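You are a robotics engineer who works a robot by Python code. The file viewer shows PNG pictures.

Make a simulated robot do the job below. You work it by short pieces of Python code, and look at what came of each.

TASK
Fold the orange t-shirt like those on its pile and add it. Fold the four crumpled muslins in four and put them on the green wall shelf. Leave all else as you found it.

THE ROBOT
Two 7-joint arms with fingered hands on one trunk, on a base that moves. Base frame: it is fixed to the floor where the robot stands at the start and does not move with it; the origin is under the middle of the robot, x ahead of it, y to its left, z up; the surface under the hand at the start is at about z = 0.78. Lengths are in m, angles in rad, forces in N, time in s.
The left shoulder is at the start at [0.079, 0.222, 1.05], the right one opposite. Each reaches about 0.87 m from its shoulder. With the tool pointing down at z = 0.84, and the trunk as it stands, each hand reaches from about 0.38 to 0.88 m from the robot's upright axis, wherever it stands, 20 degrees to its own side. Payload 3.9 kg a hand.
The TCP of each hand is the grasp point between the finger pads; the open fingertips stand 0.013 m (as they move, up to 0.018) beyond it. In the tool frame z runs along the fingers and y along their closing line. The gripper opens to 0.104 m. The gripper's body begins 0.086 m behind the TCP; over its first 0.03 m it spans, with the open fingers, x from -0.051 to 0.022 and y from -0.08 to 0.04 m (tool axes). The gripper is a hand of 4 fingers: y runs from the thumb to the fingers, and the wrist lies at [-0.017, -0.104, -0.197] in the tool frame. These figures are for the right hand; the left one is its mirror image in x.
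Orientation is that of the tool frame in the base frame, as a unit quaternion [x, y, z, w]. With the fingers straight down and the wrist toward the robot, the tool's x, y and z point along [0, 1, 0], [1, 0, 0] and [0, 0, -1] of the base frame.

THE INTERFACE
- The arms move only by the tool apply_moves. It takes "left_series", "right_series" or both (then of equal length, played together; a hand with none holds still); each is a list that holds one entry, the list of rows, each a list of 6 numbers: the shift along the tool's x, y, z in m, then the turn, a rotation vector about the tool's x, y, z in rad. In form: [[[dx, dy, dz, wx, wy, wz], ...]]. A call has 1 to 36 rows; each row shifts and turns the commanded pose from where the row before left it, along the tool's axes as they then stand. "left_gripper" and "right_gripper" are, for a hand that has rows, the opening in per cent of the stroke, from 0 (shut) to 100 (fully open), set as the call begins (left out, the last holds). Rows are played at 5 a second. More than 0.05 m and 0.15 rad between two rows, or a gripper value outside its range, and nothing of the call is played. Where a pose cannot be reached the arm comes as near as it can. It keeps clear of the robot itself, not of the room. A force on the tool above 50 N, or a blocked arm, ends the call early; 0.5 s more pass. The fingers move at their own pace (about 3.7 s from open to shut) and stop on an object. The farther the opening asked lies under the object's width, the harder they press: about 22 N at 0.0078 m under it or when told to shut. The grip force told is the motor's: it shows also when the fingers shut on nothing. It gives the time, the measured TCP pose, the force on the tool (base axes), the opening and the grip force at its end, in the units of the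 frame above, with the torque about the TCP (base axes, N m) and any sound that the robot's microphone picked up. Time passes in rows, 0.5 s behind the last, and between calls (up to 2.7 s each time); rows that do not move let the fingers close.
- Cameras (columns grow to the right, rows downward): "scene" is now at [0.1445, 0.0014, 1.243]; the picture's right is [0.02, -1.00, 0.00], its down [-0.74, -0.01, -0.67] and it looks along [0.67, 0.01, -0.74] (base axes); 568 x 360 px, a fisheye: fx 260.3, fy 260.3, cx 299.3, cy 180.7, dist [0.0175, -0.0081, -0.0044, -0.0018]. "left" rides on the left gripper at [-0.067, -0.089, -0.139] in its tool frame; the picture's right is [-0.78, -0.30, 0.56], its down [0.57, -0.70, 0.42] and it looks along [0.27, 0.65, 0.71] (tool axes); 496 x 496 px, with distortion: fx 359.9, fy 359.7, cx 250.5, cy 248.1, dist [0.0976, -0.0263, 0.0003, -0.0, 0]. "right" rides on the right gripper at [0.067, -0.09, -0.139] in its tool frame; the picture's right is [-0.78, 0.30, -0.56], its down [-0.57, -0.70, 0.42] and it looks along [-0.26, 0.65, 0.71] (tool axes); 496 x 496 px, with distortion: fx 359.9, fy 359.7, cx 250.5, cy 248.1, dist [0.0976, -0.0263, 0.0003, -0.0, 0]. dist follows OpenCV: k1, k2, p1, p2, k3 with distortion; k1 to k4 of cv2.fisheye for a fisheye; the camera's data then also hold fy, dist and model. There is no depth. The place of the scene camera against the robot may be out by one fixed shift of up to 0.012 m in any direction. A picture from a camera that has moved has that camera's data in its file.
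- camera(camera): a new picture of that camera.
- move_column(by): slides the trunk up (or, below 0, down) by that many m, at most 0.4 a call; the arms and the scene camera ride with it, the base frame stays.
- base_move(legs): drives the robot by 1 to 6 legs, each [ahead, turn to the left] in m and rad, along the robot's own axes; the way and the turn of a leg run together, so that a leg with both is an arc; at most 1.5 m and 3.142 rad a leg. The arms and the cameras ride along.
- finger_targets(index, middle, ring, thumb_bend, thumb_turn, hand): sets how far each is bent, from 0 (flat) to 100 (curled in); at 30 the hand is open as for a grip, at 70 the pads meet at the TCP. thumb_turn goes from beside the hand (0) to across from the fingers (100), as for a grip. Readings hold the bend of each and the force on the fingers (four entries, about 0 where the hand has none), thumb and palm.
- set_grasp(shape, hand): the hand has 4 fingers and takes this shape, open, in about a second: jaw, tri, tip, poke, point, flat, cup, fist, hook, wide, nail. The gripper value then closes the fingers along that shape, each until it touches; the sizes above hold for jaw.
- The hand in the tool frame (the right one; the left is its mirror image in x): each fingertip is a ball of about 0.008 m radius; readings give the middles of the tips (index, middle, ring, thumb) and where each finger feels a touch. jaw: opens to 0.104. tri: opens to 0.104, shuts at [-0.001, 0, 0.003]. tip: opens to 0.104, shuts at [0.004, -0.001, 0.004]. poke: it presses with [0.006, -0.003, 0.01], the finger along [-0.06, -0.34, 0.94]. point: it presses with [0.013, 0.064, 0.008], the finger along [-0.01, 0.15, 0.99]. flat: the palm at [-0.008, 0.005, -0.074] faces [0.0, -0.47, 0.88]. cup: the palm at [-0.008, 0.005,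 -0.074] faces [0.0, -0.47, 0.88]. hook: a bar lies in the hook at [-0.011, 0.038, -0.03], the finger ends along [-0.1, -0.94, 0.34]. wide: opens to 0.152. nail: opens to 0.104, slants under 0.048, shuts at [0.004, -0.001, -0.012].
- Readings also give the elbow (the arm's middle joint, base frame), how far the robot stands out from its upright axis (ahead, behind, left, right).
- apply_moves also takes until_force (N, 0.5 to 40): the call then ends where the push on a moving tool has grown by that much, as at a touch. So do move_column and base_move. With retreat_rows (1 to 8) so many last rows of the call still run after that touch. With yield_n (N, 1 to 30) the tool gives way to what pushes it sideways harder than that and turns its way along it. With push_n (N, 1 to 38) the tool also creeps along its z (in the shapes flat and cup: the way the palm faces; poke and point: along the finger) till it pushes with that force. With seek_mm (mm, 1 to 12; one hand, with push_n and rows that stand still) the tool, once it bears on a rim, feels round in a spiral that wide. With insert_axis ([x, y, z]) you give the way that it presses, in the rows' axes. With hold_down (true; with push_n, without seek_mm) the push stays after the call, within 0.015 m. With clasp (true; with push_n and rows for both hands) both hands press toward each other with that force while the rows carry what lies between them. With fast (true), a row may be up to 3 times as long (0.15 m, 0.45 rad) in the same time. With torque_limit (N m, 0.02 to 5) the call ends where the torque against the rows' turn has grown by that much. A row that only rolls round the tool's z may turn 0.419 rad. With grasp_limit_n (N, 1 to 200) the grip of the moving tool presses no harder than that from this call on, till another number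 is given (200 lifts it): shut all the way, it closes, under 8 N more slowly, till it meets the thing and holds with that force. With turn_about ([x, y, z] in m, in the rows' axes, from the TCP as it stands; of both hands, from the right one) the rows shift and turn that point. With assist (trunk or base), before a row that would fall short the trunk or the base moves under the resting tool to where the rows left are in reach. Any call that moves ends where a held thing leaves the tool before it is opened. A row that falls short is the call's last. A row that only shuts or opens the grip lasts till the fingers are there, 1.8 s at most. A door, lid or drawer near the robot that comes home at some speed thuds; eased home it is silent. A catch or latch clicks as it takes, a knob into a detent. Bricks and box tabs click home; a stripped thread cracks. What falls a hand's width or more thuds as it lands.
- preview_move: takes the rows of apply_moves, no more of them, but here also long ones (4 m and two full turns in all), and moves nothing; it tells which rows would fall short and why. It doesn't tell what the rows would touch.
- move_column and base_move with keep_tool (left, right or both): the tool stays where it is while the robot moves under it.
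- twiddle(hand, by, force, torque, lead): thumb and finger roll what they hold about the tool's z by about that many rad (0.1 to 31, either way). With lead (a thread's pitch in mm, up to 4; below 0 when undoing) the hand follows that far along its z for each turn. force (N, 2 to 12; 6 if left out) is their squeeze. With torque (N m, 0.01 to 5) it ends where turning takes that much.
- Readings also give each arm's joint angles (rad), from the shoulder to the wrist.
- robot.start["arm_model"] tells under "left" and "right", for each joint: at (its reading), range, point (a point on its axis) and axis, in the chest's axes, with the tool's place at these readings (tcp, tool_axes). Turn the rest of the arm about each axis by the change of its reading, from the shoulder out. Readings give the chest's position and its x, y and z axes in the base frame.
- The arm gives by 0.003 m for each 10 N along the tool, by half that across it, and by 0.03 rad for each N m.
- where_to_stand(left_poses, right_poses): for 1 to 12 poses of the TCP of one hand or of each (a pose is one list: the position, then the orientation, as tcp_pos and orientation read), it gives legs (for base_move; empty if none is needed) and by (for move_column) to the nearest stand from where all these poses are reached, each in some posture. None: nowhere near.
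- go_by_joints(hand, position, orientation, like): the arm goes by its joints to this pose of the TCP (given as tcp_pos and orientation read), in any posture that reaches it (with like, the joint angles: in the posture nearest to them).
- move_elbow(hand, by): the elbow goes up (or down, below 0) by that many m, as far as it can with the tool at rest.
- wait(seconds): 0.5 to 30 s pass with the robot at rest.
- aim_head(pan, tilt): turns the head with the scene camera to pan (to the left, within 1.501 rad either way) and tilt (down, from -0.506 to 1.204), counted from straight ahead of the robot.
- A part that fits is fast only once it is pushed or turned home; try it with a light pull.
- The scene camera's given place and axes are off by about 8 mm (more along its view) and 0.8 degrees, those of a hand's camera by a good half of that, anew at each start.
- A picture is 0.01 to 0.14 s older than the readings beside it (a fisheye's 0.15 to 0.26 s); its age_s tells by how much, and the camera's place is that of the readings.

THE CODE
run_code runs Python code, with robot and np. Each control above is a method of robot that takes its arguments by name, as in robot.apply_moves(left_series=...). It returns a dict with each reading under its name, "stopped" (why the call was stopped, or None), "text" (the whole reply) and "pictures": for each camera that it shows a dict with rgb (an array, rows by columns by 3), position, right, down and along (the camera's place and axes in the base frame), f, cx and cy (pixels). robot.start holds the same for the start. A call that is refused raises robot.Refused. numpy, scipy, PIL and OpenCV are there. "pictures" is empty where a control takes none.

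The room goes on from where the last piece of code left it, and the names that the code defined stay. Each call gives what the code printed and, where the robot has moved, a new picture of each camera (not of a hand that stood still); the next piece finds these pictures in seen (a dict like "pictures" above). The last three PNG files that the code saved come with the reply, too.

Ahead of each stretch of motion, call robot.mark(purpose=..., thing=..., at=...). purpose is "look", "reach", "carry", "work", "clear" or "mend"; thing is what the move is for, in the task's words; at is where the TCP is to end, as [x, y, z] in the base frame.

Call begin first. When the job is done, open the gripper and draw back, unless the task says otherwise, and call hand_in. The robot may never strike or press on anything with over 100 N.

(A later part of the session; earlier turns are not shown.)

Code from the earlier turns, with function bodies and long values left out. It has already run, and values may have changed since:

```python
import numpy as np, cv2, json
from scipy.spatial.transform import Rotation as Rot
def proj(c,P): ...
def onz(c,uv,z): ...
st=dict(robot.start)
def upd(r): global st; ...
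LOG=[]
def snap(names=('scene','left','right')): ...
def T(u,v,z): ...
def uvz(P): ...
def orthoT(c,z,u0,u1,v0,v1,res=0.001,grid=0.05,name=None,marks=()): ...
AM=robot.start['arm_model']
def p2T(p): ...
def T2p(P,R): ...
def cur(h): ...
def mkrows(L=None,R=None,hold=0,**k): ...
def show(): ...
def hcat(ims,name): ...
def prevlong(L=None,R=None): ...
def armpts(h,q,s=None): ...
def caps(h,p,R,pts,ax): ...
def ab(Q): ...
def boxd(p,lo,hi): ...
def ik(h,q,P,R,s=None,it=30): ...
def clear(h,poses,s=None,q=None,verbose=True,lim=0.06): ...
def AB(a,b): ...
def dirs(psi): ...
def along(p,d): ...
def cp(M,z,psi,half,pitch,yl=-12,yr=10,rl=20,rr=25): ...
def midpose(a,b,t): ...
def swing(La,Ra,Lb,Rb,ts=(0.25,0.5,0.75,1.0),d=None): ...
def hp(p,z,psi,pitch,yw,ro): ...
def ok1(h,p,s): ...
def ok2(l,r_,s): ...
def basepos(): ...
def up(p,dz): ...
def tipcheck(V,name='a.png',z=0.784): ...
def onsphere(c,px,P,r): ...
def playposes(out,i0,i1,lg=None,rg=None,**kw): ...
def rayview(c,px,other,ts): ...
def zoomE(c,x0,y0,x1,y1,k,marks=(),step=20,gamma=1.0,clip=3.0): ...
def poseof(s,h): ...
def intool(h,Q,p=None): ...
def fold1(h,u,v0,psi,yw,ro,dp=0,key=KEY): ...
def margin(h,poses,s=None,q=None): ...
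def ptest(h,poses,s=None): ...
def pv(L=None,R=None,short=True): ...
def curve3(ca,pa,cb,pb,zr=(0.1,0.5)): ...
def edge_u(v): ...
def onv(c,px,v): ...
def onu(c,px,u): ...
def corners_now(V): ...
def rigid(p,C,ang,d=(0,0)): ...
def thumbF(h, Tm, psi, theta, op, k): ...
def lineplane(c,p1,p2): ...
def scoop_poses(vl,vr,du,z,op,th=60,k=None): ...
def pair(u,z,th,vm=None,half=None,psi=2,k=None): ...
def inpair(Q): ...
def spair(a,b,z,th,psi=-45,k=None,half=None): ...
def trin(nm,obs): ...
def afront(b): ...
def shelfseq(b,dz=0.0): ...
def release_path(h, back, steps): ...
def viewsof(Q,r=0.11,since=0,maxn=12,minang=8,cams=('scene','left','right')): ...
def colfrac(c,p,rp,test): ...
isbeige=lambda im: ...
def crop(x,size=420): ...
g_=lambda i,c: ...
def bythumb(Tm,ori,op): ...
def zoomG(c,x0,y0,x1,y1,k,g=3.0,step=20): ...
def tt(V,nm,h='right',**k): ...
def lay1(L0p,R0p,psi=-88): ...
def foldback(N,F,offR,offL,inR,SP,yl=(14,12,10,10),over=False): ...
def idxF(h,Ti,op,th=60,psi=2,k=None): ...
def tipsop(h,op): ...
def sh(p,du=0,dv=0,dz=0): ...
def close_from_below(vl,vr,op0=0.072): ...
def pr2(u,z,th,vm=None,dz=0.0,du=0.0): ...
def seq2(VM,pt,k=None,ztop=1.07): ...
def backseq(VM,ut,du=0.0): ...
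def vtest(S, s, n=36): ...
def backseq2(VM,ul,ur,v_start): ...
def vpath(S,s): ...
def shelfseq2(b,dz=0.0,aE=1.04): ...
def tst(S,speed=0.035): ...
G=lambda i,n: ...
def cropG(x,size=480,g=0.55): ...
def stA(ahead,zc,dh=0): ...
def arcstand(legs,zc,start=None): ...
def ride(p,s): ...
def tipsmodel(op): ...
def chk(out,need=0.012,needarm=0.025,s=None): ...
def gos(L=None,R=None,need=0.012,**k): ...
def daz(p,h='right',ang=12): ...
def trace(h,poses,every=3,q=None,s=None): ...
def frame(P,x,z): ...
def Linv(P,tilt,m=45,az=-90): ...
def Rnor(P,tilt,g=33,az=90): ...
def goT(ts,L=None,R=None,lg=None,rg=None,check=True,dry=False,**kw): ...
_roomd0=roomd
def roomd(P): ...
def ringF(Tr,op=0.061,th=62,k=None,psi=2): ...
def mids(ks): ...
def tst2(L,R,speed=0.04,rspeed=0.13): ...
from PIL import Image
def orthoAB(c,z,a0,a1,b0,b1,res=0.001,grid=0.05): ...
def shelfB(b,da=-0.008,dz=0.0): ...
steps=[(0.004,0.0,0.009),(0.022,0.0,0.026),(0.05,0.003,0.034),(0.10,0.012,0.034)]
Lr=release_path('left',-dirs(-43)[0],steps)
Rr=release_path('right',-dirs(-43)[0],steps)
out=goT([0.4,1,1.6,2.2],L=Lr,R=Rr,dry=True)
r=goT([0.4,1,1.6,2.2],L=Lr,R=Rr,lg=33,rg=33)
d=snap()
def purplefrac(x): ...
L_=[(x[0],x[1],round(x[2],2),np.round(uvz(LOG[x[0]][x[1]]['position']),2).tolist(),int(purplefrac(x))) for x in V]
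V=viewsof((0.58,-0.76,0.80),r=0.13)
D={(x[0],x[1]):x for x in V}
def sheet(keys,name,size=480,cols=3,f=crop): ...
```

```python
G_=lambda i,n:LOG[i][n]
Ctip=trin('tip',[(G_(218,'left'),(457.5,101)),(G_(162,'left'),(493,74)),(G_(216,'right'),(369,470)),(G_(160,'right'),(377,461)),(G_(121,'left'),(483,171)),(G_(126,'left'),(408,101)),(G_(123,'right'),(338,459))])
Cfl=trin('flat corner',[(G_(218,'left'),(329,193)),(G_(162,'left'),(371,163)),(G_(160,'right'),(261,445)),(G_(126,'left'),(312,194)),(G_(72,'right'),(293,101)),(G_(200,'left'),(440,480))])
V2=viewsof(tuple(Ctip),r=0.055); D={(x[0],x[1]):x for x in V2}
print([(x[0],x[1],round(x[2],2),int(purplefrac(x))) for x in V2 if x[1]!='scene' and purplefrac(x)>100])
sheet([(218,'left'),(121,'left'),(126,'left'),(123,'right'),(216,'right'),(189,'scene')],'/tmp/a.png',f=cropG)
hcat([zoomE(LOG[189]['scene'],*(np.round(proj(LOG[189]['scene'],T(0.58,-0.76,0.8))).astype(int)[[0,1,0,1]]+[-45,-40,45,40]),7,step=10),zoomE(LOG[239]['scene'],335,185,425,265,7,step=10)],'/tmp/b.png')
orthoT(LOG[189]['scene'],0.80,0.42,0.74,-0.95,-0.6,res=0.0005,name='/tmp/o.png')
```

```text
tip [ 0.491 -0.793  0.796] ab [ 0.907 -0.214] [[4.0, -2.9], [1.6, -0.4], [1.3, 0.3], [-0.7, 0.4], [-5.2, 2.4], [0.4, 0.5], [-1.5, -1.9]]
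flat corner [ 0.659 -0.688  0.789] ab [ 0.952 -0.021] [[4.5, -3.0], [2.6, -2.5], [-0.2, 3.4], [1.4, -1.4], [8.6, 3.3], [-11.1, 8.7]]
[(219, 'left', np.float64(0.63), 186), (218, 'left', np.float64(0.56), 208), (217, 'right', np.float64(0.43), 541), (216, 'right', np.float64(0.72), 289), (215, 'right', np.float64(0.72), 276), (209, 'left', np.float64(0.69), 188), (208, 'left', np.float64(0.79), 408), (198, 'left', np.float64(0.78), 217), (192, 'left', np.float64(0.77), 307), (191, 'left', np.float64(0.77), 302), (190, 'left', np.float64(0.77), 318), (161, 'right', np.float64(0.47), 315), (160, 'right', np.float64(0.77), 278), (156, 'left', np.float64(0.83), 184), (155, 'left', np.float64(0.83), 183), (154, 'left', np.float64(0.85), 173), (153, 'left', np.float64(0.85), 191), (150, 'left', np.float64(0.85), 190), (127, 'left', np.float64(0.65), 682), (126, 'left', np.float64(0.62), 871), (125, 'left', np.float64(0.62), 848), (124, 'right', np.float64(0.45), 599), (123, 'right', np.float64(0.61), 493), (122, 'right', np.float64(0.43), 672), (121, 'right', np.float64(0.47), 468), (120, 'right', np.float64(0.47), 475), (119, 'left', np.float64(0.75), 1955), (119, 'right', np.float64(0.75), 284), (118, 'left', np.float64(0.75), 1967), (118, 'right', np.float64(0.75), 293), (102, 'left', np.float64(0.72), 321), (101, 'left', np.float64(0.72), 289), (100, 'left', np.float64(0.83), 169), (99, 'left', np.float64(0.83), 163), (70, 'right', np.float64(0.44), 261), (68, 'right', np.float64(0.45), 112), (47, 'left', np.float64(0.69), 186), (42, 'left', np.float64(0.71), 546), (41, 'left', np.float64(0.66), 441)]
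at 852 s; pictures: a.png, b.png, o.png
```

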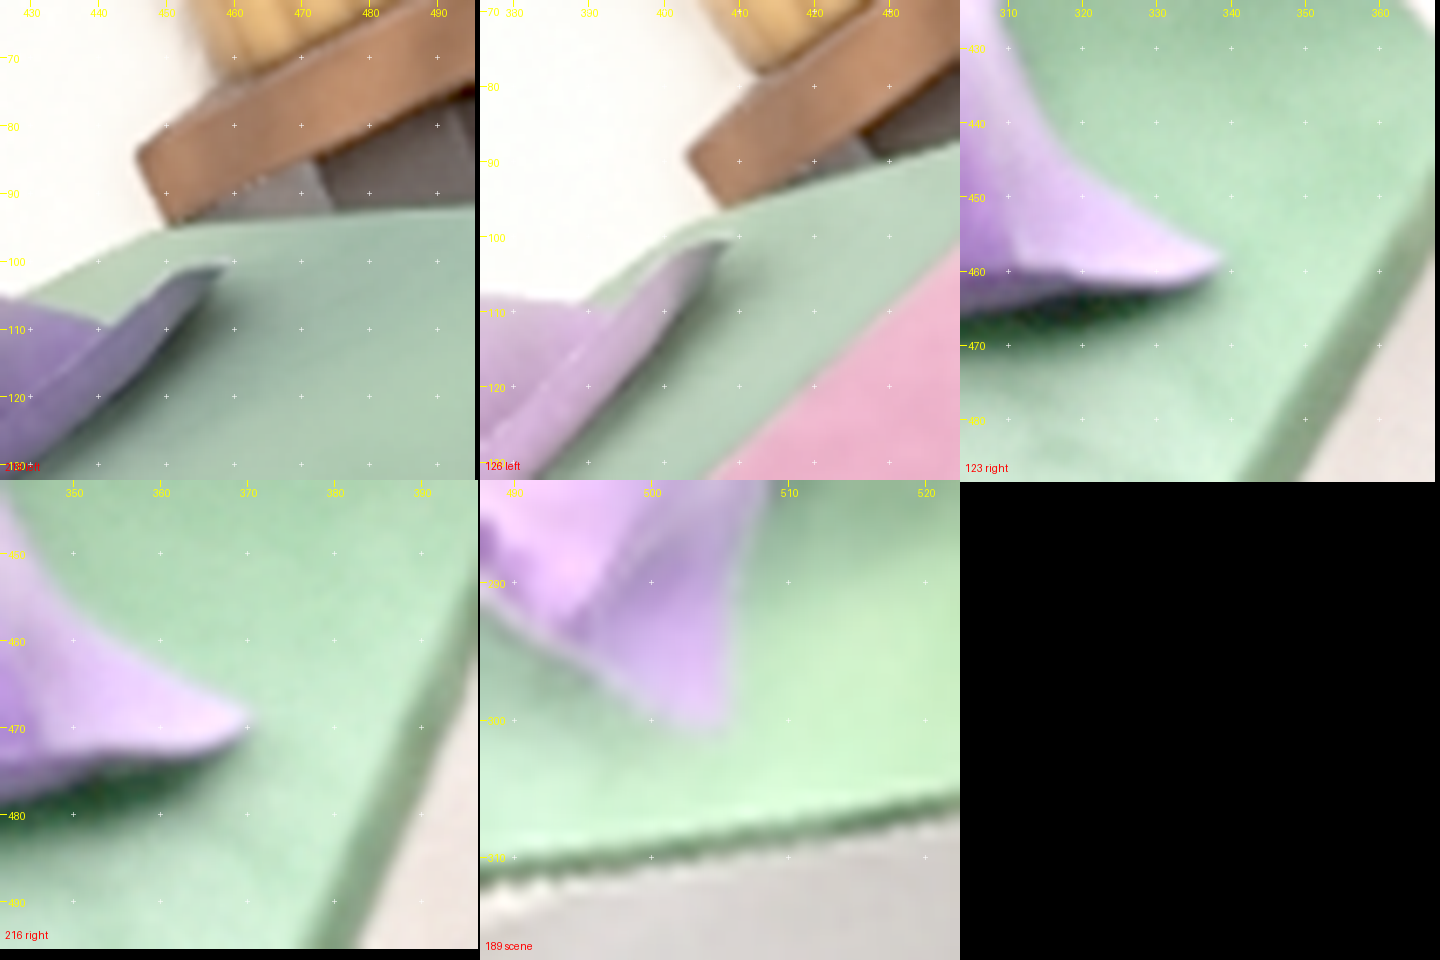

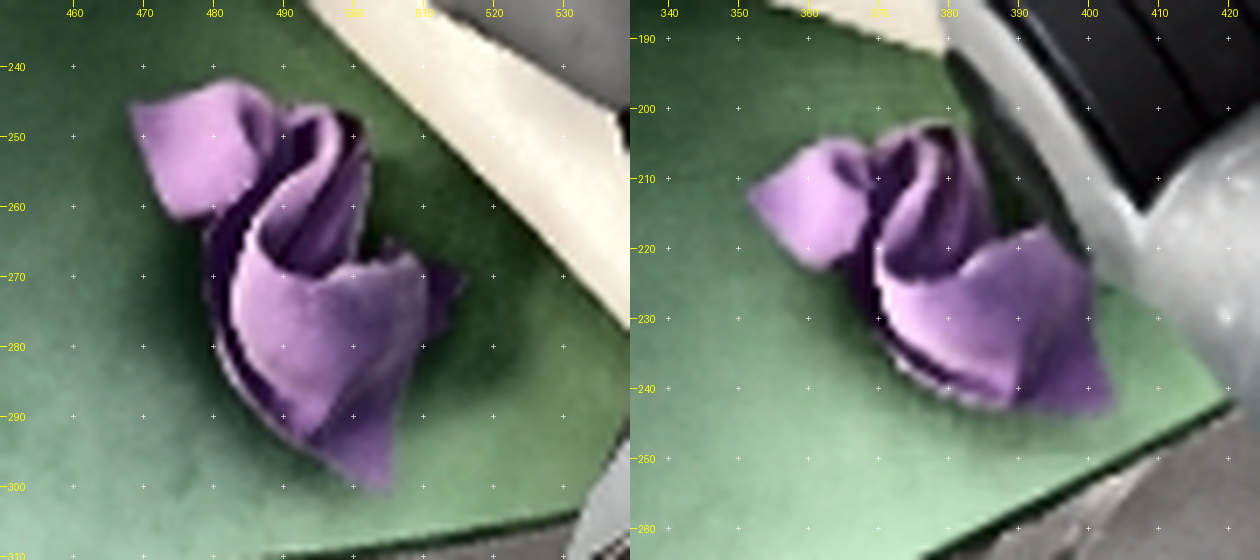

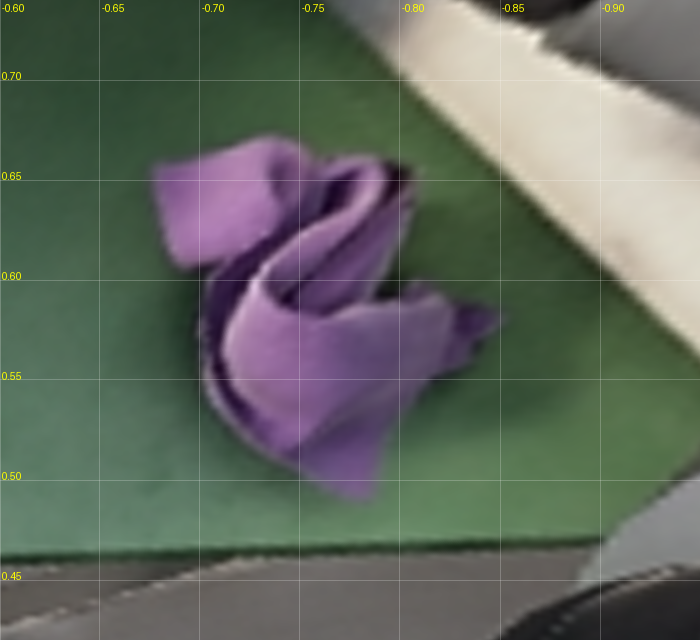

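```python
print(np.round(AM['right']['range'],2).tolist()); print(np.round(AM['left']['range'],2).tolist())
sB,bp=arcstand([[-0.15,0]],1.19); print(bp)
for i in(160,161,162,155,156,157,158,159):
    s_=LOG[i]['st']; print(i,[ (np.round(T2p(np.array(s_[h+'_tcp_pos']),Rot.from_quat(s_[h+'_orientation']).as_matrix()),3).tolist(),s_[h+'_opening'],s_[h+'_joint angles']) for h in('left','right')])
sc=LOG[237]['scene']
print('brown table',[np.round(uvz(onz(sc,np.array([p]),z)[0]),3) for p,z in(([463.,196.],0.74),([462.,268.],0.74),([473.,187.],0.85),([468.,262.],0.85))])
```

```text
[[-1.15, 2.97], [-0.4, 2.57], [-2.57, 2.57], [0.03, 2.51], [-2.86, 2.86], [-2.01, 2.01], [-3.0, 3.0]]
[[-1.15, 2.97], [-0.4, 2.57], [-2.57, 2.57], [0.03, 2.51], [-2.86, 2.86], [-2.01, 2.01], [-3.0, 3.0]]
[  0.022  -0.253 -21.658]
160 [([0.703, -0.269, 1.1, -80.782, 34.962, -4.142], 0.0, [0.991, 1.337, -0.771, 1.555, 2.52, -0.822, -0.958]), ([0.433, -0.278, 1.099, -75.653, 46.706, 46.635], 0.0, [0.59, -0.059, -1.344, 1.868, -1.243, -2.011, 1.648])]
161 [([0.706, -0.508, 0.882, -67.472, 38.595, -10.979], 0.0, [0.972, 0.522, -0.911, 1.031, 2.258, -0.414, -1.101]), ([0.442, -0.517, 0.882, -61.108, 55.584, 29.963], 0.0, [0.152, 0.7, -1.141, 1.85, -1.288, -1.459, 2.171])]
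162 [([0.737, -0.328, 0.804, -75.095, 38.504, -7.829], 0.0, [0.806, 0.592, -0.609, 0.703, 2.36, -0.958, -1.569]), ([0.471, -0.313, 0.804, -63.054, 49.117, 27.274], 0.0, [0.222, -0.005, -1.319, 1.203, -1.314, -1.67, 2.187])]
155 [([0.565, -0.145, 0.967, -5.095, -0.015, -85.024], 0.0338, [0.504, 1.803, -1.391, 2.211, 1.3, 0.782, 1.428]), ([0.616, -0.325, 1.24, 92.245, 40.881, 0.098], 0.0, [1.543, 0.363, -0.534, 0.798, 2.304, -1.52, -1.051])]
156 [([0.565, -0.145, 0.967, -5.095, -0.015, -85.024], 0.0338, [0.504, 1.803, -1.391, 2.211, 1.3, 0.782, 1.428]), ([0.616, -0.325, 1.24, 92.245, 40.881, 0.098], 0.0, [1.543, 0.363, -0.534, 0.798, 2.304, -1.52, -1.051])]
157 [([0.554, -0.274, 0.971, 11.868, -0.297, -85.079], 0.0338, [0.698, 1.504, -1.309, 2.419, 2.358, 0.874, 0.447]), ([0.616, -0.325, 1.24, 92.105, 40.888, 0.15], 0.0, [1.541, 0.365, -0.534, 0.799, 2.304, -1.52, -1.049])]
158 [([0.565, -0.299, 0.965, 11.874, -0.439, -85.157], 0.0338, [0.73, 1.405, -1.3, 2.351, 2.416, 0.873, 0.387]), ([0.616, -0.325, 1.24, 92.105, 40.888, 0.15], 0.0, [1.543, 0.365, -0.534, 0.799, 2.302, -1.52, -1.049])]
159 [([0.571, -0.296, 0.966, 12.19, -0.257, -84.784], 0.0, [0.733, 1.414, -1.295, 2.34, 2.423, 0.862, 0.389]), ([0.616, -0.325, 1.24, 92.105, 40.888, 0.15], 0.0, [1.541, 0.363, -0.534, 0.799, 2.302, -1.52, -1.049])]
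brown table [array([ 0.44 , -1.152,  0.74 ]), array([ 0.19 , -0.924,  0.74 ]), array([ 0.413, -1.109,  0.85 ]), array([ 0.19 , -0.867,  0.85 ])]
at 852 s; pictures: none, as the robot has not moved
```

```python
ims=[zoomE(LOG[237]['scene'],440,170,568,310,4.5,step=10),zoomE(LOG[239]['scene'],440,195,568,335,4.5,step=10),zoomE(LOG[222]['scene'],440,150,568,290,4.5,step=10)]
hcat(ims,'/tmp/a.png')
Vb=viewsof((0.3,-1.0,0.82),r=0.2); print([(x[0],x[1],round(x[2],2),np.round(uvz(LOG[x[0]][x[1]]['position']),2).tolist()) for x in Vb if x[1]!='scene'][:40])
```

```text
[(211, 'left', np.float64(0.98), [0.5, -0.04, 0.84]), (210, 'left', np.float64(0.98), [0.5, -0.04, 0.84]), (209, 'left', np.float64(0.93), [0.53, -0.1, 0.85]), (208, 'left', np.float64(1.03), [0.66, -0.06, 1.04]), (202, 'left', np.float64(0.99), [0.62, -0.22, 1.34]), (201, 'left', np.float64(0.99), [0.62, -0.22, 1.34])]
at 852 s; pictures: a.png
```

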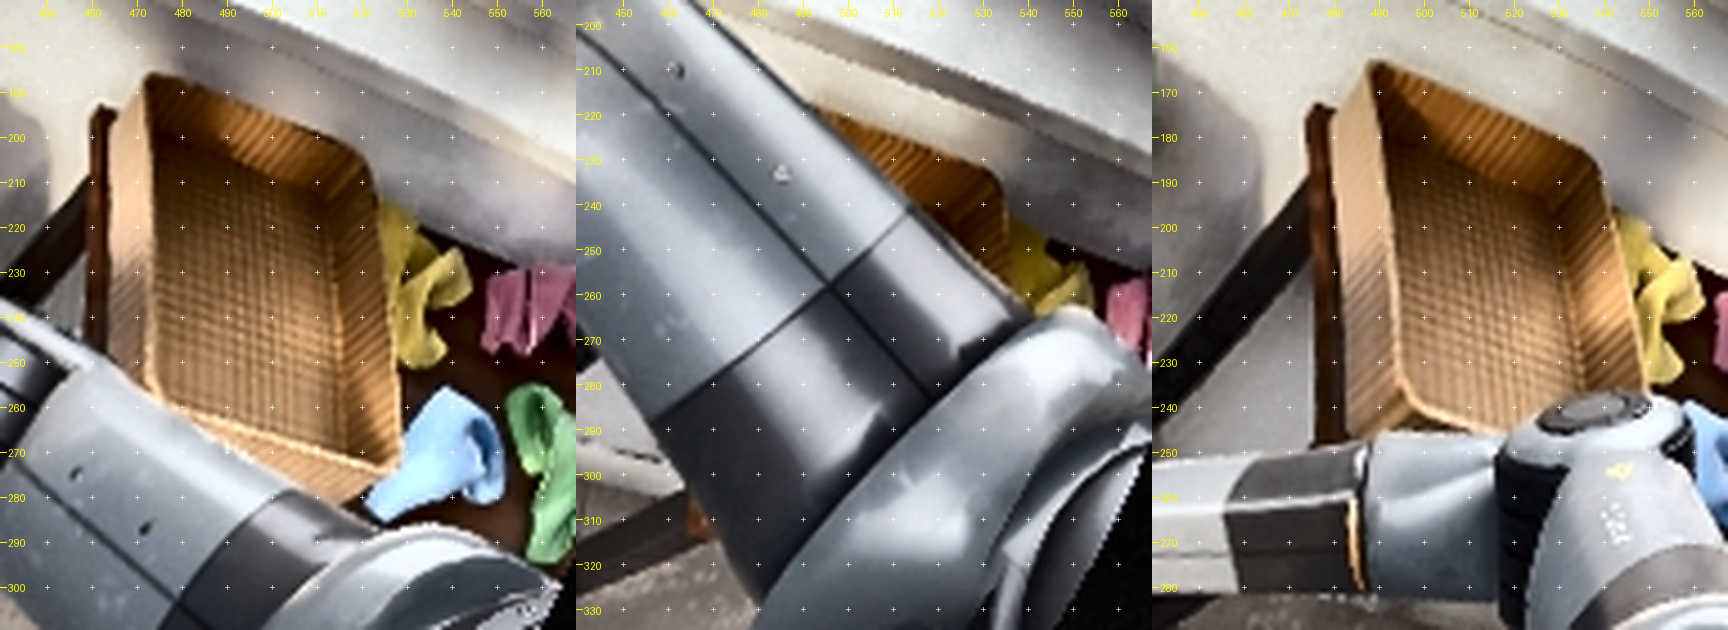

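```python
B1=trin('far-left rim',[(LOG[237]['scene'],(472.5,186)),(LOG[222]['scene'],(489,164)),(LOG[238]['scene'],(486,218))])
B2=trin('near-left rim',[(LOG[234]['scene'],(474,258)),(LOG[222]['scene'],(497,239))])
B3=trin('far-right rim',[(LOG[237]['scene'],(519,203)),(LOG[222]['scene'],(537,184)),(LOG[239]['scene'],(533,234))])
B4=trin('table far-left',[(LOG[237]['scene'],(461,193)),(LOG[222]['scene'],(475,173)),(LOG[218]['left'],(446,84)),(LOG[126]['left'],(403,89))])
for z in(0.86,0.88,0.9): print(z,[np.round(ab(uvz(onz(LOG[234]['scene'],np.array([p]),z)[0])),3) for p in([472.5,186.],[474.,258.],[528.,274.])])
zoomE(LOG[234]['scene'],440,170,568,310,5,step=10).save('/tmp/a.png')
```

```text
far-left rim [ 0.415 -1.111  0.851] ab [ 1.079 -0.492] [[0.6, 0.2], [-0.4, -0.2], [-0.2, 0.0]]
near-left rim [ 0.188 -0.897  0.851] ab [ 0.767 -0.501] [[0.3, 0.2], [-0.3, -0.2]]
far-right rim [ 0.252 -1.284  0.855] ab [ 1.086 -0.73 ] [[0.6, 0.4], [-0.2, -0.5], [-0.5, 0.0]]
table far-left [ 0.439 -1.096  0.793] ab [ 1.086 -0.465] [[-0.4, -0.9], [0.0, -1.9], [4.6, -1.6], [1.6, 1.2]]
0.86 [array([ 1.068, -0.483]), array([ 0.761, -0.495]), array([ 0.77 , -0.739])]
0.88 [array([ 1.045, -0.472]), array([ 0.748, -0.482]), array([ 0.756, -0.72 ])]
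0.9 [array([ 1.022, -0.46 ]), array([ 0.734, -0.47 ]), array([ 0.742, -0.7  ])]
at 852 s; pictures: a.png
```

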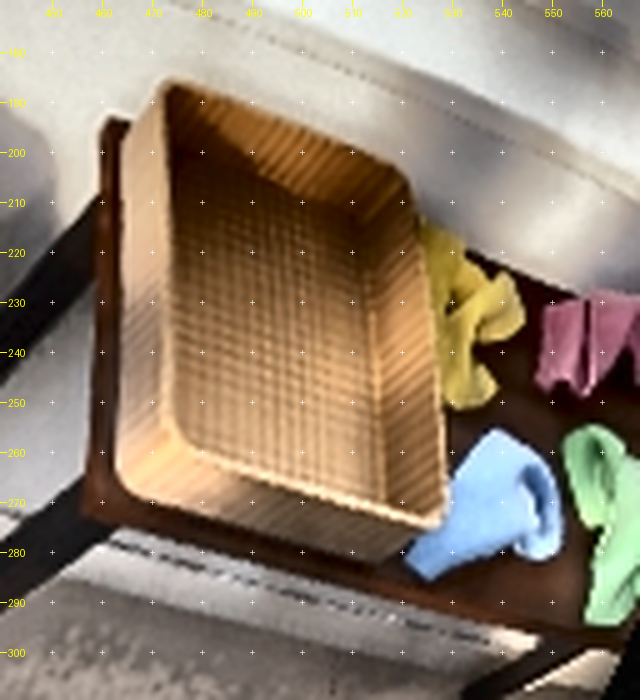

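```python
def roomd(P):
    d=_roomd0(P); Q=uvz(P); a,b=ab(Q); d['shirt']=boxd((Q[0],Q[1],Q[2]),(0.45,0.015,0.78),(0.66,0.205,0.866))
    d['basket']=boxd((a,b,Q[2]),(0.74,-2,0.6),(1.2,-0.465,0.86)); return d
Qs=tuple(AB(0.93,-0.95))+(0.8,)
Vb=viewsof(Qs,r=0.2,since=-1); print([(x[0],x[1],round(x[2],2),np.round(x[3])) for x in Vb][-30:])
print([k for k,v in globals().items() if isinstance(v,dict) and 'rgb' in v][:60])
```

```text
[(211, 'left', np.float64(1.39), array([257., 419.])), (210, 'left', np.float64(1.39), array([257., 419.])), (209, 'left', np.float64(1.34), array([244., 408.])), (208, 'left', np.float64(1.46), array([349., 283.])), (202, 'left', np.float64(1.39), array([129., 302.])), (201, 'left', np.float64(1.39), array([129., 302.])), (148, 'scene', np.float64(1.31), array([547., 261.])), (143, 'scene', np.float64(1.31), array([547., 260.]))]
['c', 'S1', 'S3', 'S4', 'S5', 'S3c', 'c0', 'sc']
at 852 s; pictures: none, as the robot has not moved
```

```python
ims=[]
for k in ['S1','S3','S4','S5','S3c','c0']:
    c_=globals()[k]; print(k,np.round(uvz(c_['position']),2),np.round(proj(c_,T(*Qs))))
best=[k for k in ['S1','S3','S4','S5','S3c'] if 0<proj(globals()[k],T(*Qs))[0]<540]
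for k in best[:2]:
    c_=globals()[k]; p=proj(c_,T(*Qs)).astype(int); ims.append(zoomE(c_,max(p[0]-110,0),max(p[1]-80,0),min(p[0]+110,568),min(p[1]+80,360),4))
if ims: hcat(ims,'/tmp/a.png')
zoomE(LOG[148]['scene'],440,190,568,320,6).save('/tmp/b.png')
```

```text
S1 [ 0.13 -0.09  1.29] [532. 232.]
S3 [ 0.01 -0.13  1.3 ] [236. 208.]
S4 [0.09 0.09 1.29] [-1000. -1000.]
S5 [ 0.02 -0.12  1.41] [239. 152.]
S3c [ 0.02 -0.13  1.3 ] [236. 209.]
c0 [ 0.14 -0.05  1.24] [602. 201.]
at 852 s; pictures: a.png, b.png
```

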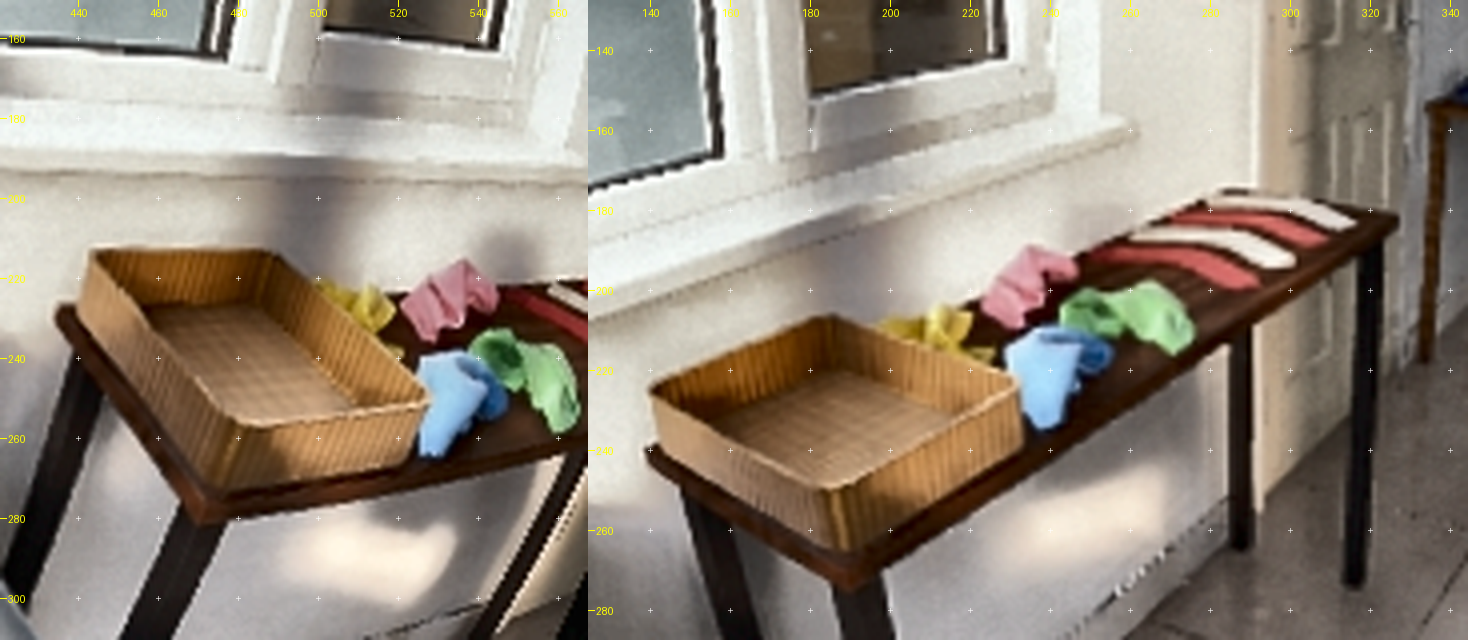

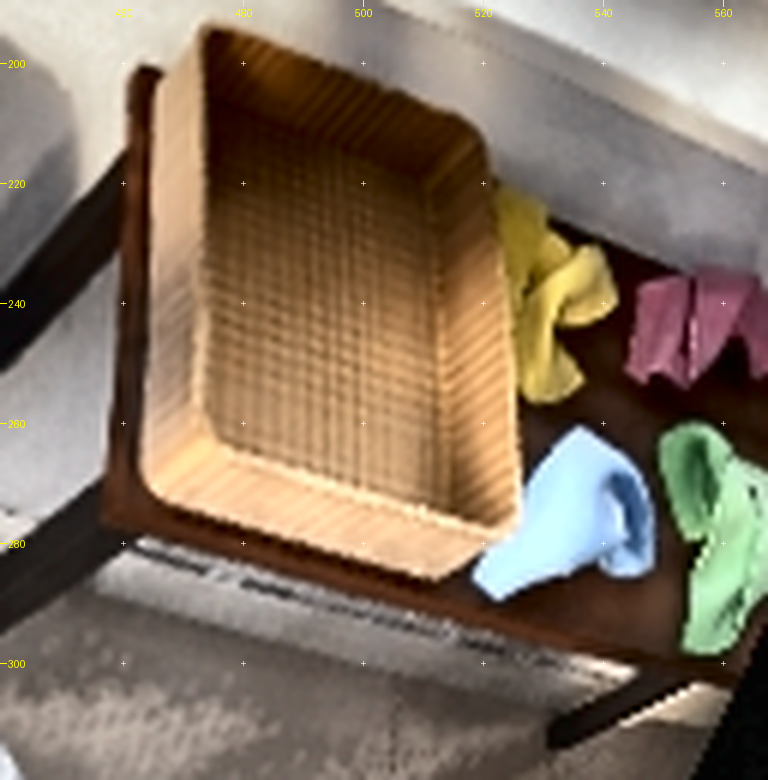

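```python
qR0=[0.1,0.4,-0.6,1.3,-0.7,0.5,0.9]
for yaw in(24,10,0,-10):
    f_=dirs(yaw)[0]; Tm=np.r_[np.array([0.491,-0.79])+0.024*dirs(24)[0],0.791]
    g=bythumb(Tm,(yaw,45,0),0.022); pre=sh(g,-0.06*f_[0],-0.06*f_[1],0.01)
    q,e=ik('right',qR0,*p2T(pre),sB,it=200)
    print(yaw,ptest('right',[pre,g],sB),np.round(q,2),round(e,3)); clear('right',[pre,g],sB,q=q,lim=0.12)
    print('  elbow',np.round(uvz(armpts('right',q,sB)[2][3]),3),'wrist',np.round(uvz(armpts('right',q,sB)[2][5]),3))
```

```text
24 [' joint 5 at its end (1 is at the shoulder); short by ', ' joint 5 at its end (1 is at the shoulder); short by '] [ 0.26  0.8  -0.4   0.92 -0.44  0.97  1.1 ] 0.0
right ikerr 0.000 {'backwall': (0.113, 'finger', 1), 'rsill': (0.09, 'knuckle', 1), 'table': (0.032, 'thumb', 1), 'basket': (-0.011, 'wrist', 0)}
  elbow [ 0.024 -0.702  0.995] wrist [ 0.282 -0.901  0.882]
10 [' joint 5 at its end (1 is at the shoulder); short by ', 'ok'] [ 0.04  0.74 -0.26  1.25 -0.47  0.6   1.1 ] 0.0
right ikerr 0.000 {'backwall': (0.117, 'finger', 1), 'rsill': (0.101, 'knuckle', 1), 'table': (0.032, 'thumb', 1), 'basket': (0.018, 'wrist', 0)}
  elbow [-0.029 -0.675  0.972] wrist [ 0.26  -0.842  0.882]
0 ['ok', 'ok'] [-0.07  0.64 -0.19  1.41 -0.5   0.37  1.07] 0.0
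right ikerr 0.000 {'rsill': (0.105, 'finger', 1), 'table': (0.032, 'thumb', 1), 'basket': (0.043, 'wrist', 0)}
  elbow [-0.049 -0.646  0.953] wrist [ 0.253 -0.797  0.882]
-10 ['ok', 'ok'] [-0.13  0.49 -0.14  1.53 -0.55  0.16  1.  ] 0.0
right ikerr 0.000 {'rsill': (0.108, 'finger', 1), 'table': (0.032, 'thumb', 1), 'basket': (0.073, 'wrist', 0)}
  elbow [-0.054 -0.605  0.932] wrist [ 0.254 -0.752  0.882]
at 852 s; pictures: scene
```

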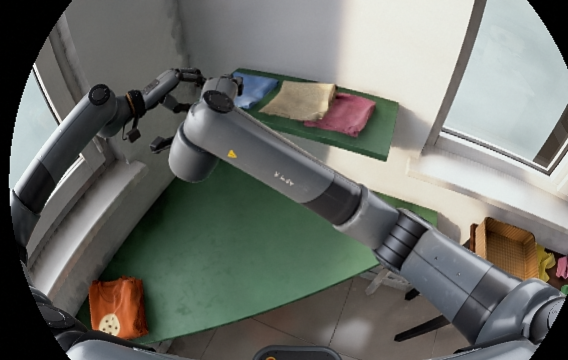

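```python
robot.mark(purpose='reach',thing='purple muslin',at=list(T(0.525,-0.778,0.805)))
r=upd(robot.base_move(legs=[[-0.15,0]])); print(r['stopped'],basepos())
r=upd(robot.move_column(by=-0.124)); print(r['stopped']); show()
d=snap(('scene',))
orthoAB(d['scene'],1.155,0.8,1.15,-0.12,0.5,res=0.0006).save('/tmp/o2.png')
orthoT(d['scene'],0.796,0.42,0.74,-0.95,-0.6,res=0.0005,name='/tmp/o.png',marks=[Ctip])
```

```text
None [  0.016  -0.251 -21.887]
None
left [  0.7048  -0.2559   1.076  -64.5502  46.7165  -1.6479] F [1.1, 0.2, 0.3] open 0.0348 grip 0.0 ff [0.0, 0.0, 0.0, 0.0, 0.1, 0.0] elb [0.346 0.151 1.135] q [0.365, 1.328, -0.25, 1.838, 2.309, -0.431, -0.888]
right [  0.6533  -0.3122   1.0747 -28.9302  47.007    7.0716] F [0.2, -0.3, -0.1] open 0.0345 grip 0.0 ff [0.0, 0.0, 0.1, 0.1, 0.1, 0.0] elb [ 0.248 -0.514  1.027] q [0.922, -0.014, -0.787, 1.639, 2.553, 1.445, -2.04]
clock 855.7 chest [0.1023, -0.2294, 1.1905] base [0.1034, -0.2296, -0.022]
at 856 s; pictures: scene, right, left, o2.png, o.png
```

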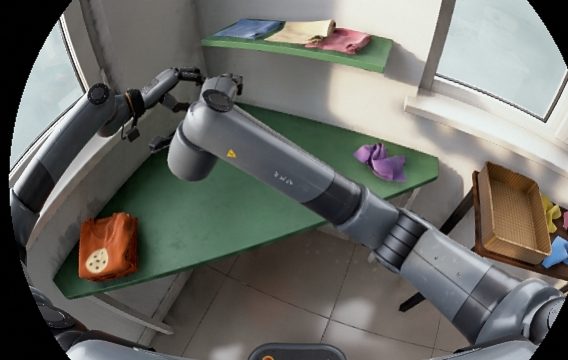

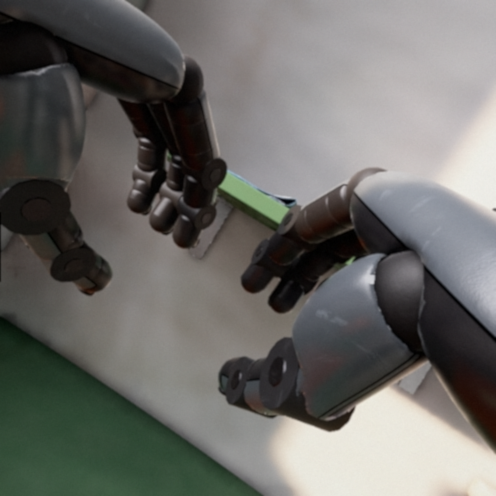

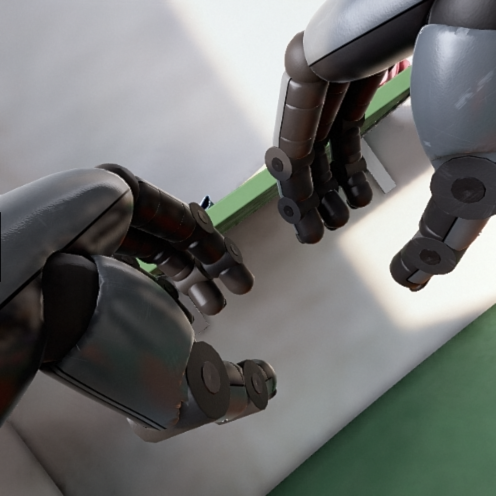

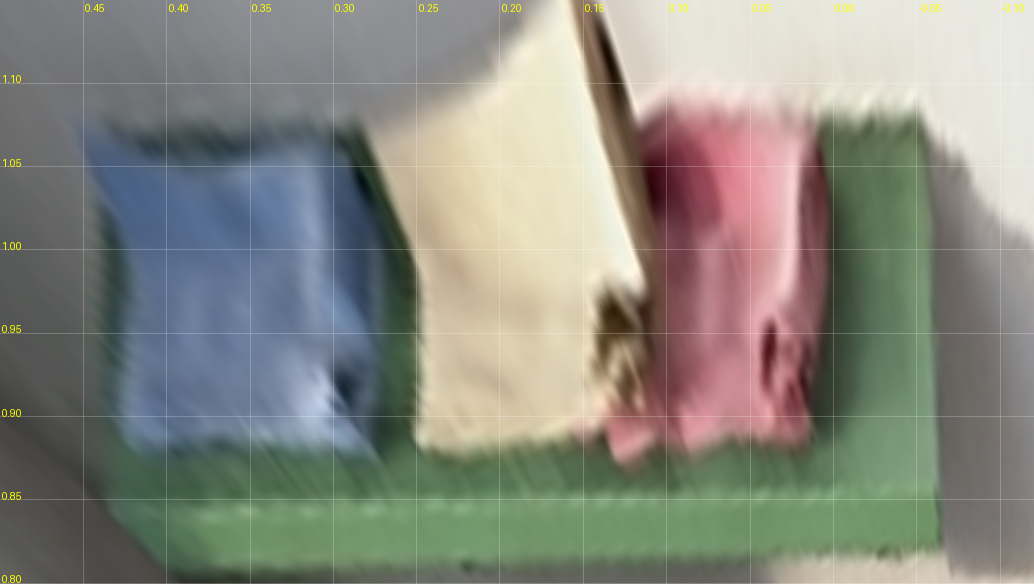

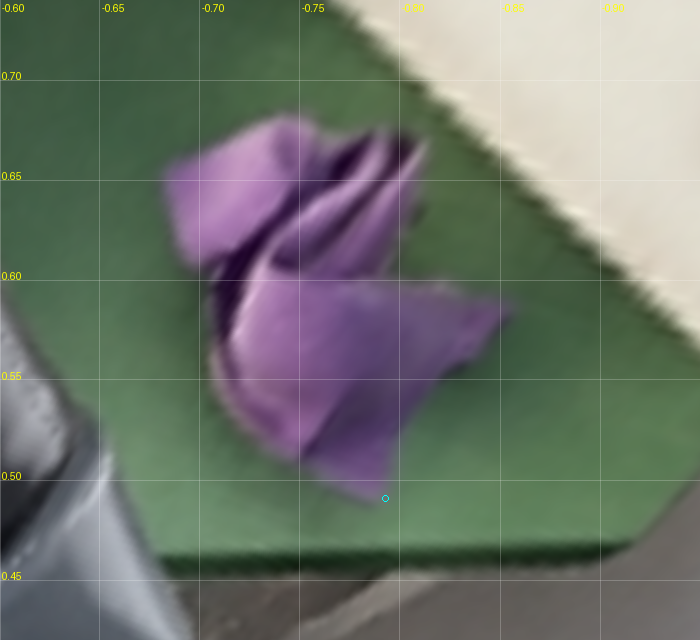

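```python
Ct=np.array([0.490,-0.789])
def graspP(yaw,pitch=45,roll=0,inn=0.024,z=0.791,op=0.022): return bythumb(np.r_[Ct+inn*dirs(24)[0],z],(yaw,pitch,roll),op)
for yaw in(10,5,0):
    g=graspP(yaw); f_=dirs(yaw)[0]; pre=sh(g,-0.055*f_[0],-0.055*f_[1],0.012)
    Rw=[[0.54,-0.52,1.03,-18,46,3],[0.46,-0.73,0.92,yaw-5,45,0],pre]
    Lw=[[0.64,-0.19,1.05,-45,32,-25],[0.58,-0.13,1.0,-20,12,-62],[0.55,-0.11,0.98,-5,0,-85]]
    print(yaw,tst2(Lw+[Lw[-1]],Rw+[g]))
    a,out=mkrows(Lw,Rw,speed=0.04,rspeed=0.13); print(chk(out))
trace('right',out['right'],every=2)
```

```text
10 (['right hand would fall short: row 8, 9, 10, 11, 12, 13, 14, 15, 16, 17, 18 (row 8: joint 5 at its end (1 is at the shoulder); short by 0.018 m and 0.01'], 23)
[('right', 'basket', 0.001, 'wrist', 18)]
5 (['right hand would fall short: row 8, 9, 10, 11, 12, 13, 14, 15, 16, 17 (row 8: joint 5 at its end (1 is at the shoulder); short by 0.016 m and 0.017 ra'], 23)
[('right', 'basket', 0.005, 'wrist', 18)]
0 (['right hand would fall short: row 8, 9, 10, 11, 12, 13, 14, 15, 16, 17 (row 8: joint 5 at its end (1 is at the shoulder); short by 0.019 m and 0.017 ra'], 23)
[]
   0 [0.65, -0.32, 1.07, -28.37, 46.95, 6.82] [ 0.9   0.03 -0.79  1.69  2.57  1.45 -2.06] 0.0
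   2 [0.61, -0.38, 1.07, -25.51, 46.68, 5.61] [ 0.77  0.23 -0.76  1.94  2.67  1.42 -2.12] 0.0
   4 [0.57, -0.44, 1.05, -22.11, 46.37, 4.35] [ 0.63  0.46 -0.68  2.14  2.8   1.32 -2.14] 0.0
   6 [0.54, -0.51, 1.03, -18.58, 46.05, 3.18] [ 0.13  0.18 -0.3   2.25  2.85  0.92 -2.69] 0.014
   8 [0.52, -0.58, 1.01, -14.73, 45.73, 2.06] [ 1.42  1.34 -1.69  2.33  2.85  1.16 -1.12] 0.03
   10 [0.49, -0.65, 0.98, -10.53, 45.41, 1.03] [ 1.7   1.43 -2.11  2.29  2.73  0.97 -0.88] 0.0
   12 [0.47, -0.71, 0.94, -6.63, 45.12, 0.25] [ 1.58  1.53 -2.17  2.2   2.39  0.84 -0.68] 0.0
   14 [0.46, -0.74, 0.9, -3.57, 44.93, -0.14] [ 1.45  1.48 -2.19  2.06  2.13  0.85 -0.49] 0.0
   16 [0.46, -0.77, 0.85, -1.13, 44.93, -0.13] [ 1.31  1.35 -2.18  1.84  1.97  0.91 -0.3 ] 0.0
   18 [0.47, -0.78, 0.82, 0.0, 45.0, 0.0] [ 1.23  1.25 -2.18  1.7   1.91  0.95 -0.22] 0.0
at 856 s; pictures: scene
```

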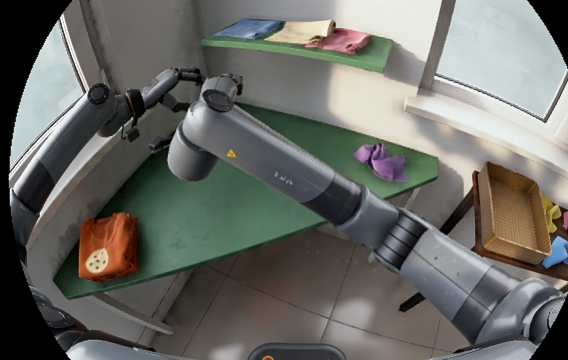

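```python
q0=np.array(st['right_joint angles']); hov=[0.455,-0.78,0.86,5,45,0]
q1,e=ik('right',qR0,*p2T(hov),st,it=200); print(np.round(q1,2),e)
def jpath(h,q0,q1,n=12):
    for t in np.linspace(0,1,n):
        q=q0+(q1-q0)*t; p,R_,pts,ax=armpts(h,q,st); m=min((d_-r_,k,nm) for P_,r_,nm in caps(h,p,R_,pts,ax) for k,d_ in roomd(P_).items())
        print(np.round(T2p(p,R_),2).tolist(),round(m[0],3),m[1:])
jpath('right',q0,q1)
g=graspP(5); pre=sh(g,-0.05,-0.005,0.012)
for p1,p2 in((25,25),(15,25),(30,35),(65,60),(75,65)):
  for ro in(0,25,-25):
    Rw=[[0.56,-0.52,1.03,-18,p1,ro],[0.47,-0.72,0.92,-3,p2,ro/2],pre,g]
    a,out=mkrows(None,Rw,speed=0.04,rspeed=0.13)
    print(p1,p2,ro,[l[:110] for l in robot.preview_move(**a)['text'].split('\n') if 'fingertips' not in l])
```

```text
[-0.06  0.79 -0.21  1.48 -0.5   0.41  1.2 ] 4.2496012800408316e-06
[0.65, -0.31, 1.08, -28.95, 47.02, 7.18] 0.154 ('shelf', 'finger')
[0.68, -0.41, 1.09, -58.31, 55.13, 31.65] 0.082 ('shelf', 'finger')
[0.68, -0.49, 1.11, -88.17, 59.14, 60.2] 0.029 ('shelf', 'finger')
[0.67, -0.56, 1.12, -113.67, 60.28, 88.1] -0.006 ('shelf', 'finger')
[0.65, -0.61, 1.13, -132.05, 61.06, 112.15] -0.015 ('shelf', 'finger')
[0.62, -0.64, 1.13, -144.15, 63.82, 132.15] -0.011 ('shelf', 'finger')
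[0.6, -0.66, 1.11, -152.25, 69.85, 148.78] 0.0 ('shelf', 'finger')
[0.58, -0.67, 1.07, -159.08, 79.38, 163.18] 0.037 ('shelf', 'finger')
[0.56, -0.69, 1.03, 36.0, 88.06, -26.58] 0.08 ('shelf', 'finger')
[0.53, -0.71, 0.97, 16.95, 73.8, -5.3] 0.099 ('basket', 'forearm')
[0.5, -0.74, 0.91, 11.05, 58.94, -0.8] 0.076 ('basket', 'forearm')
[0.45, -0.78, 0.86, 5.0, 45.0, -0.0] 0.032 ('basket', 'wrist')
25 25 0 ['right hand would fall short: row 8, 9, 10, 11, 12, 13, 14, 15, 16, 17, 18, 19 (row 8: joint 5, 7 at its end (1']
25 25 25 ['right hand would fall short: row 5, 6, 7, 8, 9, 10, 11, 12, 13, 14, 15, 16, 17 (row 5: the arm would meet the ']
25 25 -25 ['right hand would fall short: row 11, 12, 13, 14, 15, 16, 17, 18, 19 (row 11: joint 5, 7 at its end (1 is at th']
15 25 0 ['right hand would fall short: row 7, 8, 9, 10, 11, 12, 13, 14, 15, 16, 17, 18 (row 7: joint 5, 7 at its end (1 ']
15 25 25 ['right hand would fall short: row 4, 5, 6, 7, 8, 9, 10, 11, 12, 13, 14, 15 (row 4: the arm would meet the robot']
15 25 -25 ['right hand would fall short: row 11, 12, 13, 14, 15, 16, 17, 18, 19, 20, 21 (row 11: joint 5, 7 at its end (1 ']
30 35 0 ["right hand would fall short: row 7, 8, 9, 10, 11, 12, 13, 14, 15, 16, 17 (row 7: the arm would meet the robot'"]
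30 35 25 ["right hand would fall short: row 4, 5, 6, 7, 8, 9, 10, 11, 12, 13, 14 (row 4: the arm would meet the robot's b"]
30 35 -25 ['right hand would fall short: row 11, 12, 13, 14, 15, 16, 17, 18 (row 11: joint 5, 7 at its end (1 is at the sh']
65 60 0 ['every row is in reach']
65 60 25 ['every row is in reach']
65 60 -25 ['every row is in reach']
75 65 0 ['every row is in reach']
75 65 25 ['every row is in reach']
75 65 -25 ['every row is in reach']
at 856 s; pictures: scene
```

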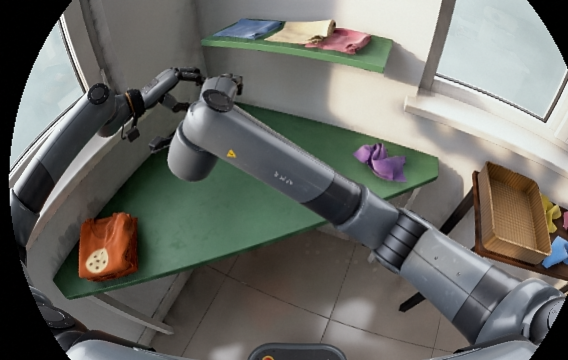

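```python
Rw=[[0.56,-0.52,1.03,-18,62,0],[0.47,-0.72,0.92,-3,57,0],pre]
lift=[[0.53,-0.76,0.9,8,45,0],[0.52,-0.68,1.08,25,45,0],[0.54,-0.52,1.2,55,43,0],[0.60,-0.34,1.24,90,41,0]]
prevlong(R=Rw+[g]+lift)
prevlong(R=Rw+[g]+lift+[[0.52,-0.32,1.17,10,43,20],hp((0.436,-0.33),1.09,-88,35,15,55)])
a,out=mkrows(Lw,Rw,speed=0.04,rspeed=0.13); print(chk(out))
q=st['right_joint angles']
for i,p in enumerate(out['right']):
    q,e=ik('right',q,*p2T(p),st,it=40)
    if i%3==0 or i==len(out['right'])-1: print(i,np.round(q,2),round(e,3),'elbow',np.round(uvz(armpts('right',q,st)[2][3]),3),'wrist',np.round(uvz(armpts('right',q,st)[2][5]),3))
for z in(0.82,0.84):
  for u_ in (0.455,0.47):
    p=[u_,-0.78,z,5,45,0]; print(p,clear('right',[p],q=q,lim=0.1)[1])
```

```text
['every row is in reach']
['every row is in reach']
[('right', 'basket', 0.01, 'wrist', 17)]
0 [ 0.9   0.03 -0.8   1.69  2.55  1.44 -2.04] 0.0 elbow [ 0.241 -0.527  1.022] wrist [ 0.441 -0.258  1.124]
3 [ 0.7   0.4  -0.83  2.03  2.51  1.31 -1.99] 0.0 elbow [ 0.174 -0.625  0.999] wrist [ 0.39  -0.36   1.075]
6 [ 0.5   0.78 -0.77  2.22  2.48  1.09 -1.79] 0.0 elbow [ 0.078 -0.704  1.013] wrist [ 0.341 -0.473  1.028]
9 [ 0.26  1.15 -0.64  2.24  2.38  0.77 -1.4 ] 0.0 elbow [-0.021 -0.749  1.07 ] wrist [ 0.287 -0.604  0.987]
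12 [ 0.03  1.25 -0.53  2.07  1.88  0.47 -0.81] 0.0 elbow [-0.072 -0.746  1.086] wrist [ 0.249 -0.721  0.942]
15 [ 0.16  1.22 -0.76  1.75  1.27  0.42 -0.17] 0.0 elbow [-0.047 -0.749  1.078] wrist [ 0.252 -0.797  0.899]
17 [ 0.3   1.2  -0.93  1.6   1.13  0.44  0.01] 0.0 elbow [-0.022 -0.752  1.078] wrist [ 0.264 -0.818  0.884]
right ikerr 0.000 {'table': (0.07, 'thumb', 0), 'basket': (0.001, 'wrist', 0)}
[0.455, -0.78, 0.82, 5, 45, 0] 0.001
right ikerr 0.000 {'table': (0.059, 'thumb', 0), 'basket': (0.01, 'wrist', 0)}
[0.47, -0.78, 0.82, 5, 45, 0] 0.01
right ikerr 0.000 {'table': (0.084, 'thumb', 0), 'basket': (0.014, 'wrist', 0)}
[0.455, -0.78, 0.84, 5, 45, 0] 0.014
right ikerr 0.000 {'table': (0.075, 'thumb', 0), 'basket': (0.021, 'wrist', 0)}
[0.47, -0.78, 0.84, 5, 45, 0] 0.021
at 856 s; pictures: scene
```

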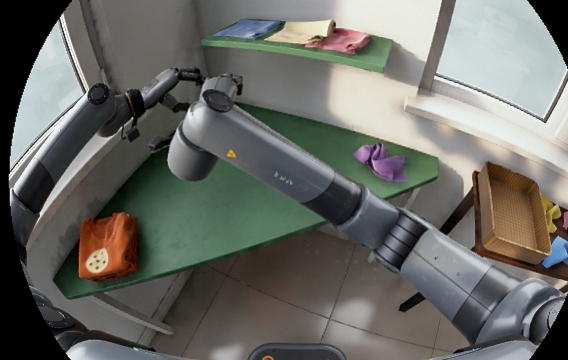

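```python
g=graspP(2,op=0.026); pre=sh(g,-0.052,-0.006,0.008); print(np.round(g,3),np.round(pre,3))
Rw=[[0.56,-0.52,1.03,-18,62,0],[0.465,-0.72,0.92,-5,57,0],pre]
print(tst2(Lw,Rw))
r=gos(L=Lw,R=Rw,speed=0.04,rspeed=0.13,rg=25,need=0.008)
print(r['stopped']); show(); d=snap()
```

```text
[ 0.526 -0.779  0.808  2.    45.     0.   ] [ 0.474 -0.785  0.816  2.    45.     0.   ]
(['every row is in reach'], 18)
None
left [  0.5501  -0.1105   0.9791  -4.797   -0.165  -84.9427] F [1.4, -0.5, 0.9] open 0.0348 grip 0.0 ff [0.0, 0.0, 0.0, 0.0, 0.0, 0.1] elb [0.131 0.188 1.053] q [-0.621, 0.916, 0.407, 2.066, 2.456, -0.641, 0.068]
right [ 0.4743 -0.7851  0.8151  2.042  45.0368  0.0486] F [0.1, -0.2, 0.3] open 0.0243 grip 0.0 ff [0.1, 0.0, 0.0, 0.0, 0.0, 0.0] elb [-0.028 -0.749  1.072] q [0.255, 1.185, -0.86, 1.628, 1.253, 0.394, -0.127]
clock 859.9 chest [0.1026, -0.2292, 1.1904] base [0.1034, -0.2296, -0.022]
at 860 s; pictures: scene, right, left
```

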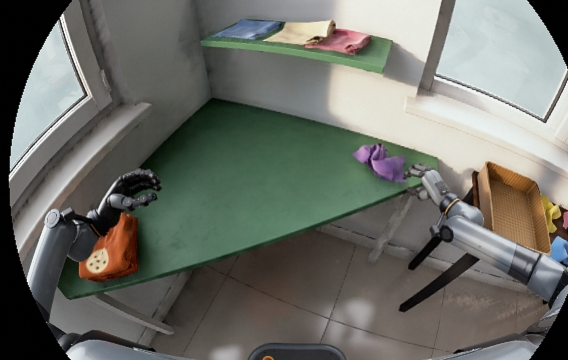

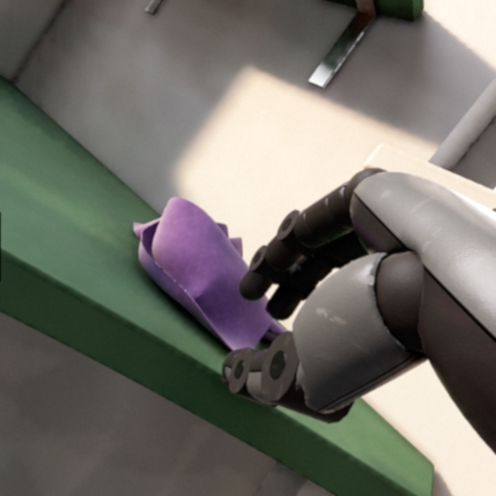

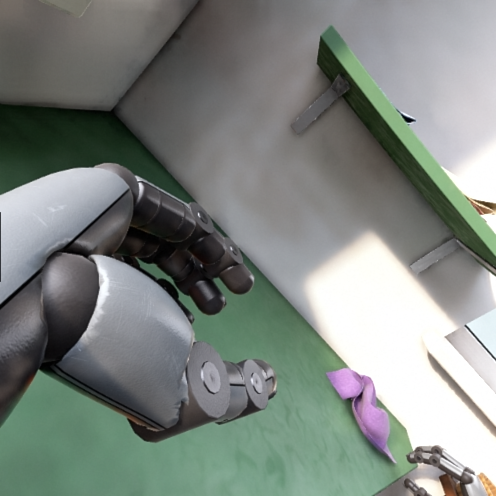

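```python
th_=along(cur('right'),[0,-0.0243/2-0.009,0.002]); print('thumb',np.round(th_[:3],4))
ix=along(cur('right'),[0.009,0.0243/2+0.008,0.004]); print('index',np.round(ix[:3],4))
zoomE(d['right'],110,180,330,400,4.5,marks=[th_,Ctip,ix]).save('/tmp/a.png')
hcat([zoomE(d['scene'],370,140,440,200,9,marks=[th_,Ctip,ix],step=10),zoomE(d['left'],360,420,440,490,8,marks=[th_,Ctip,ix],step=10)],'/tmp/b.png')
```

```text
thumb [ 0.4608 -0.7856  0.7987]
index [ 0.4911 -0.7755  0.8265]
at 860 s; pictures: a.png, b.png
```

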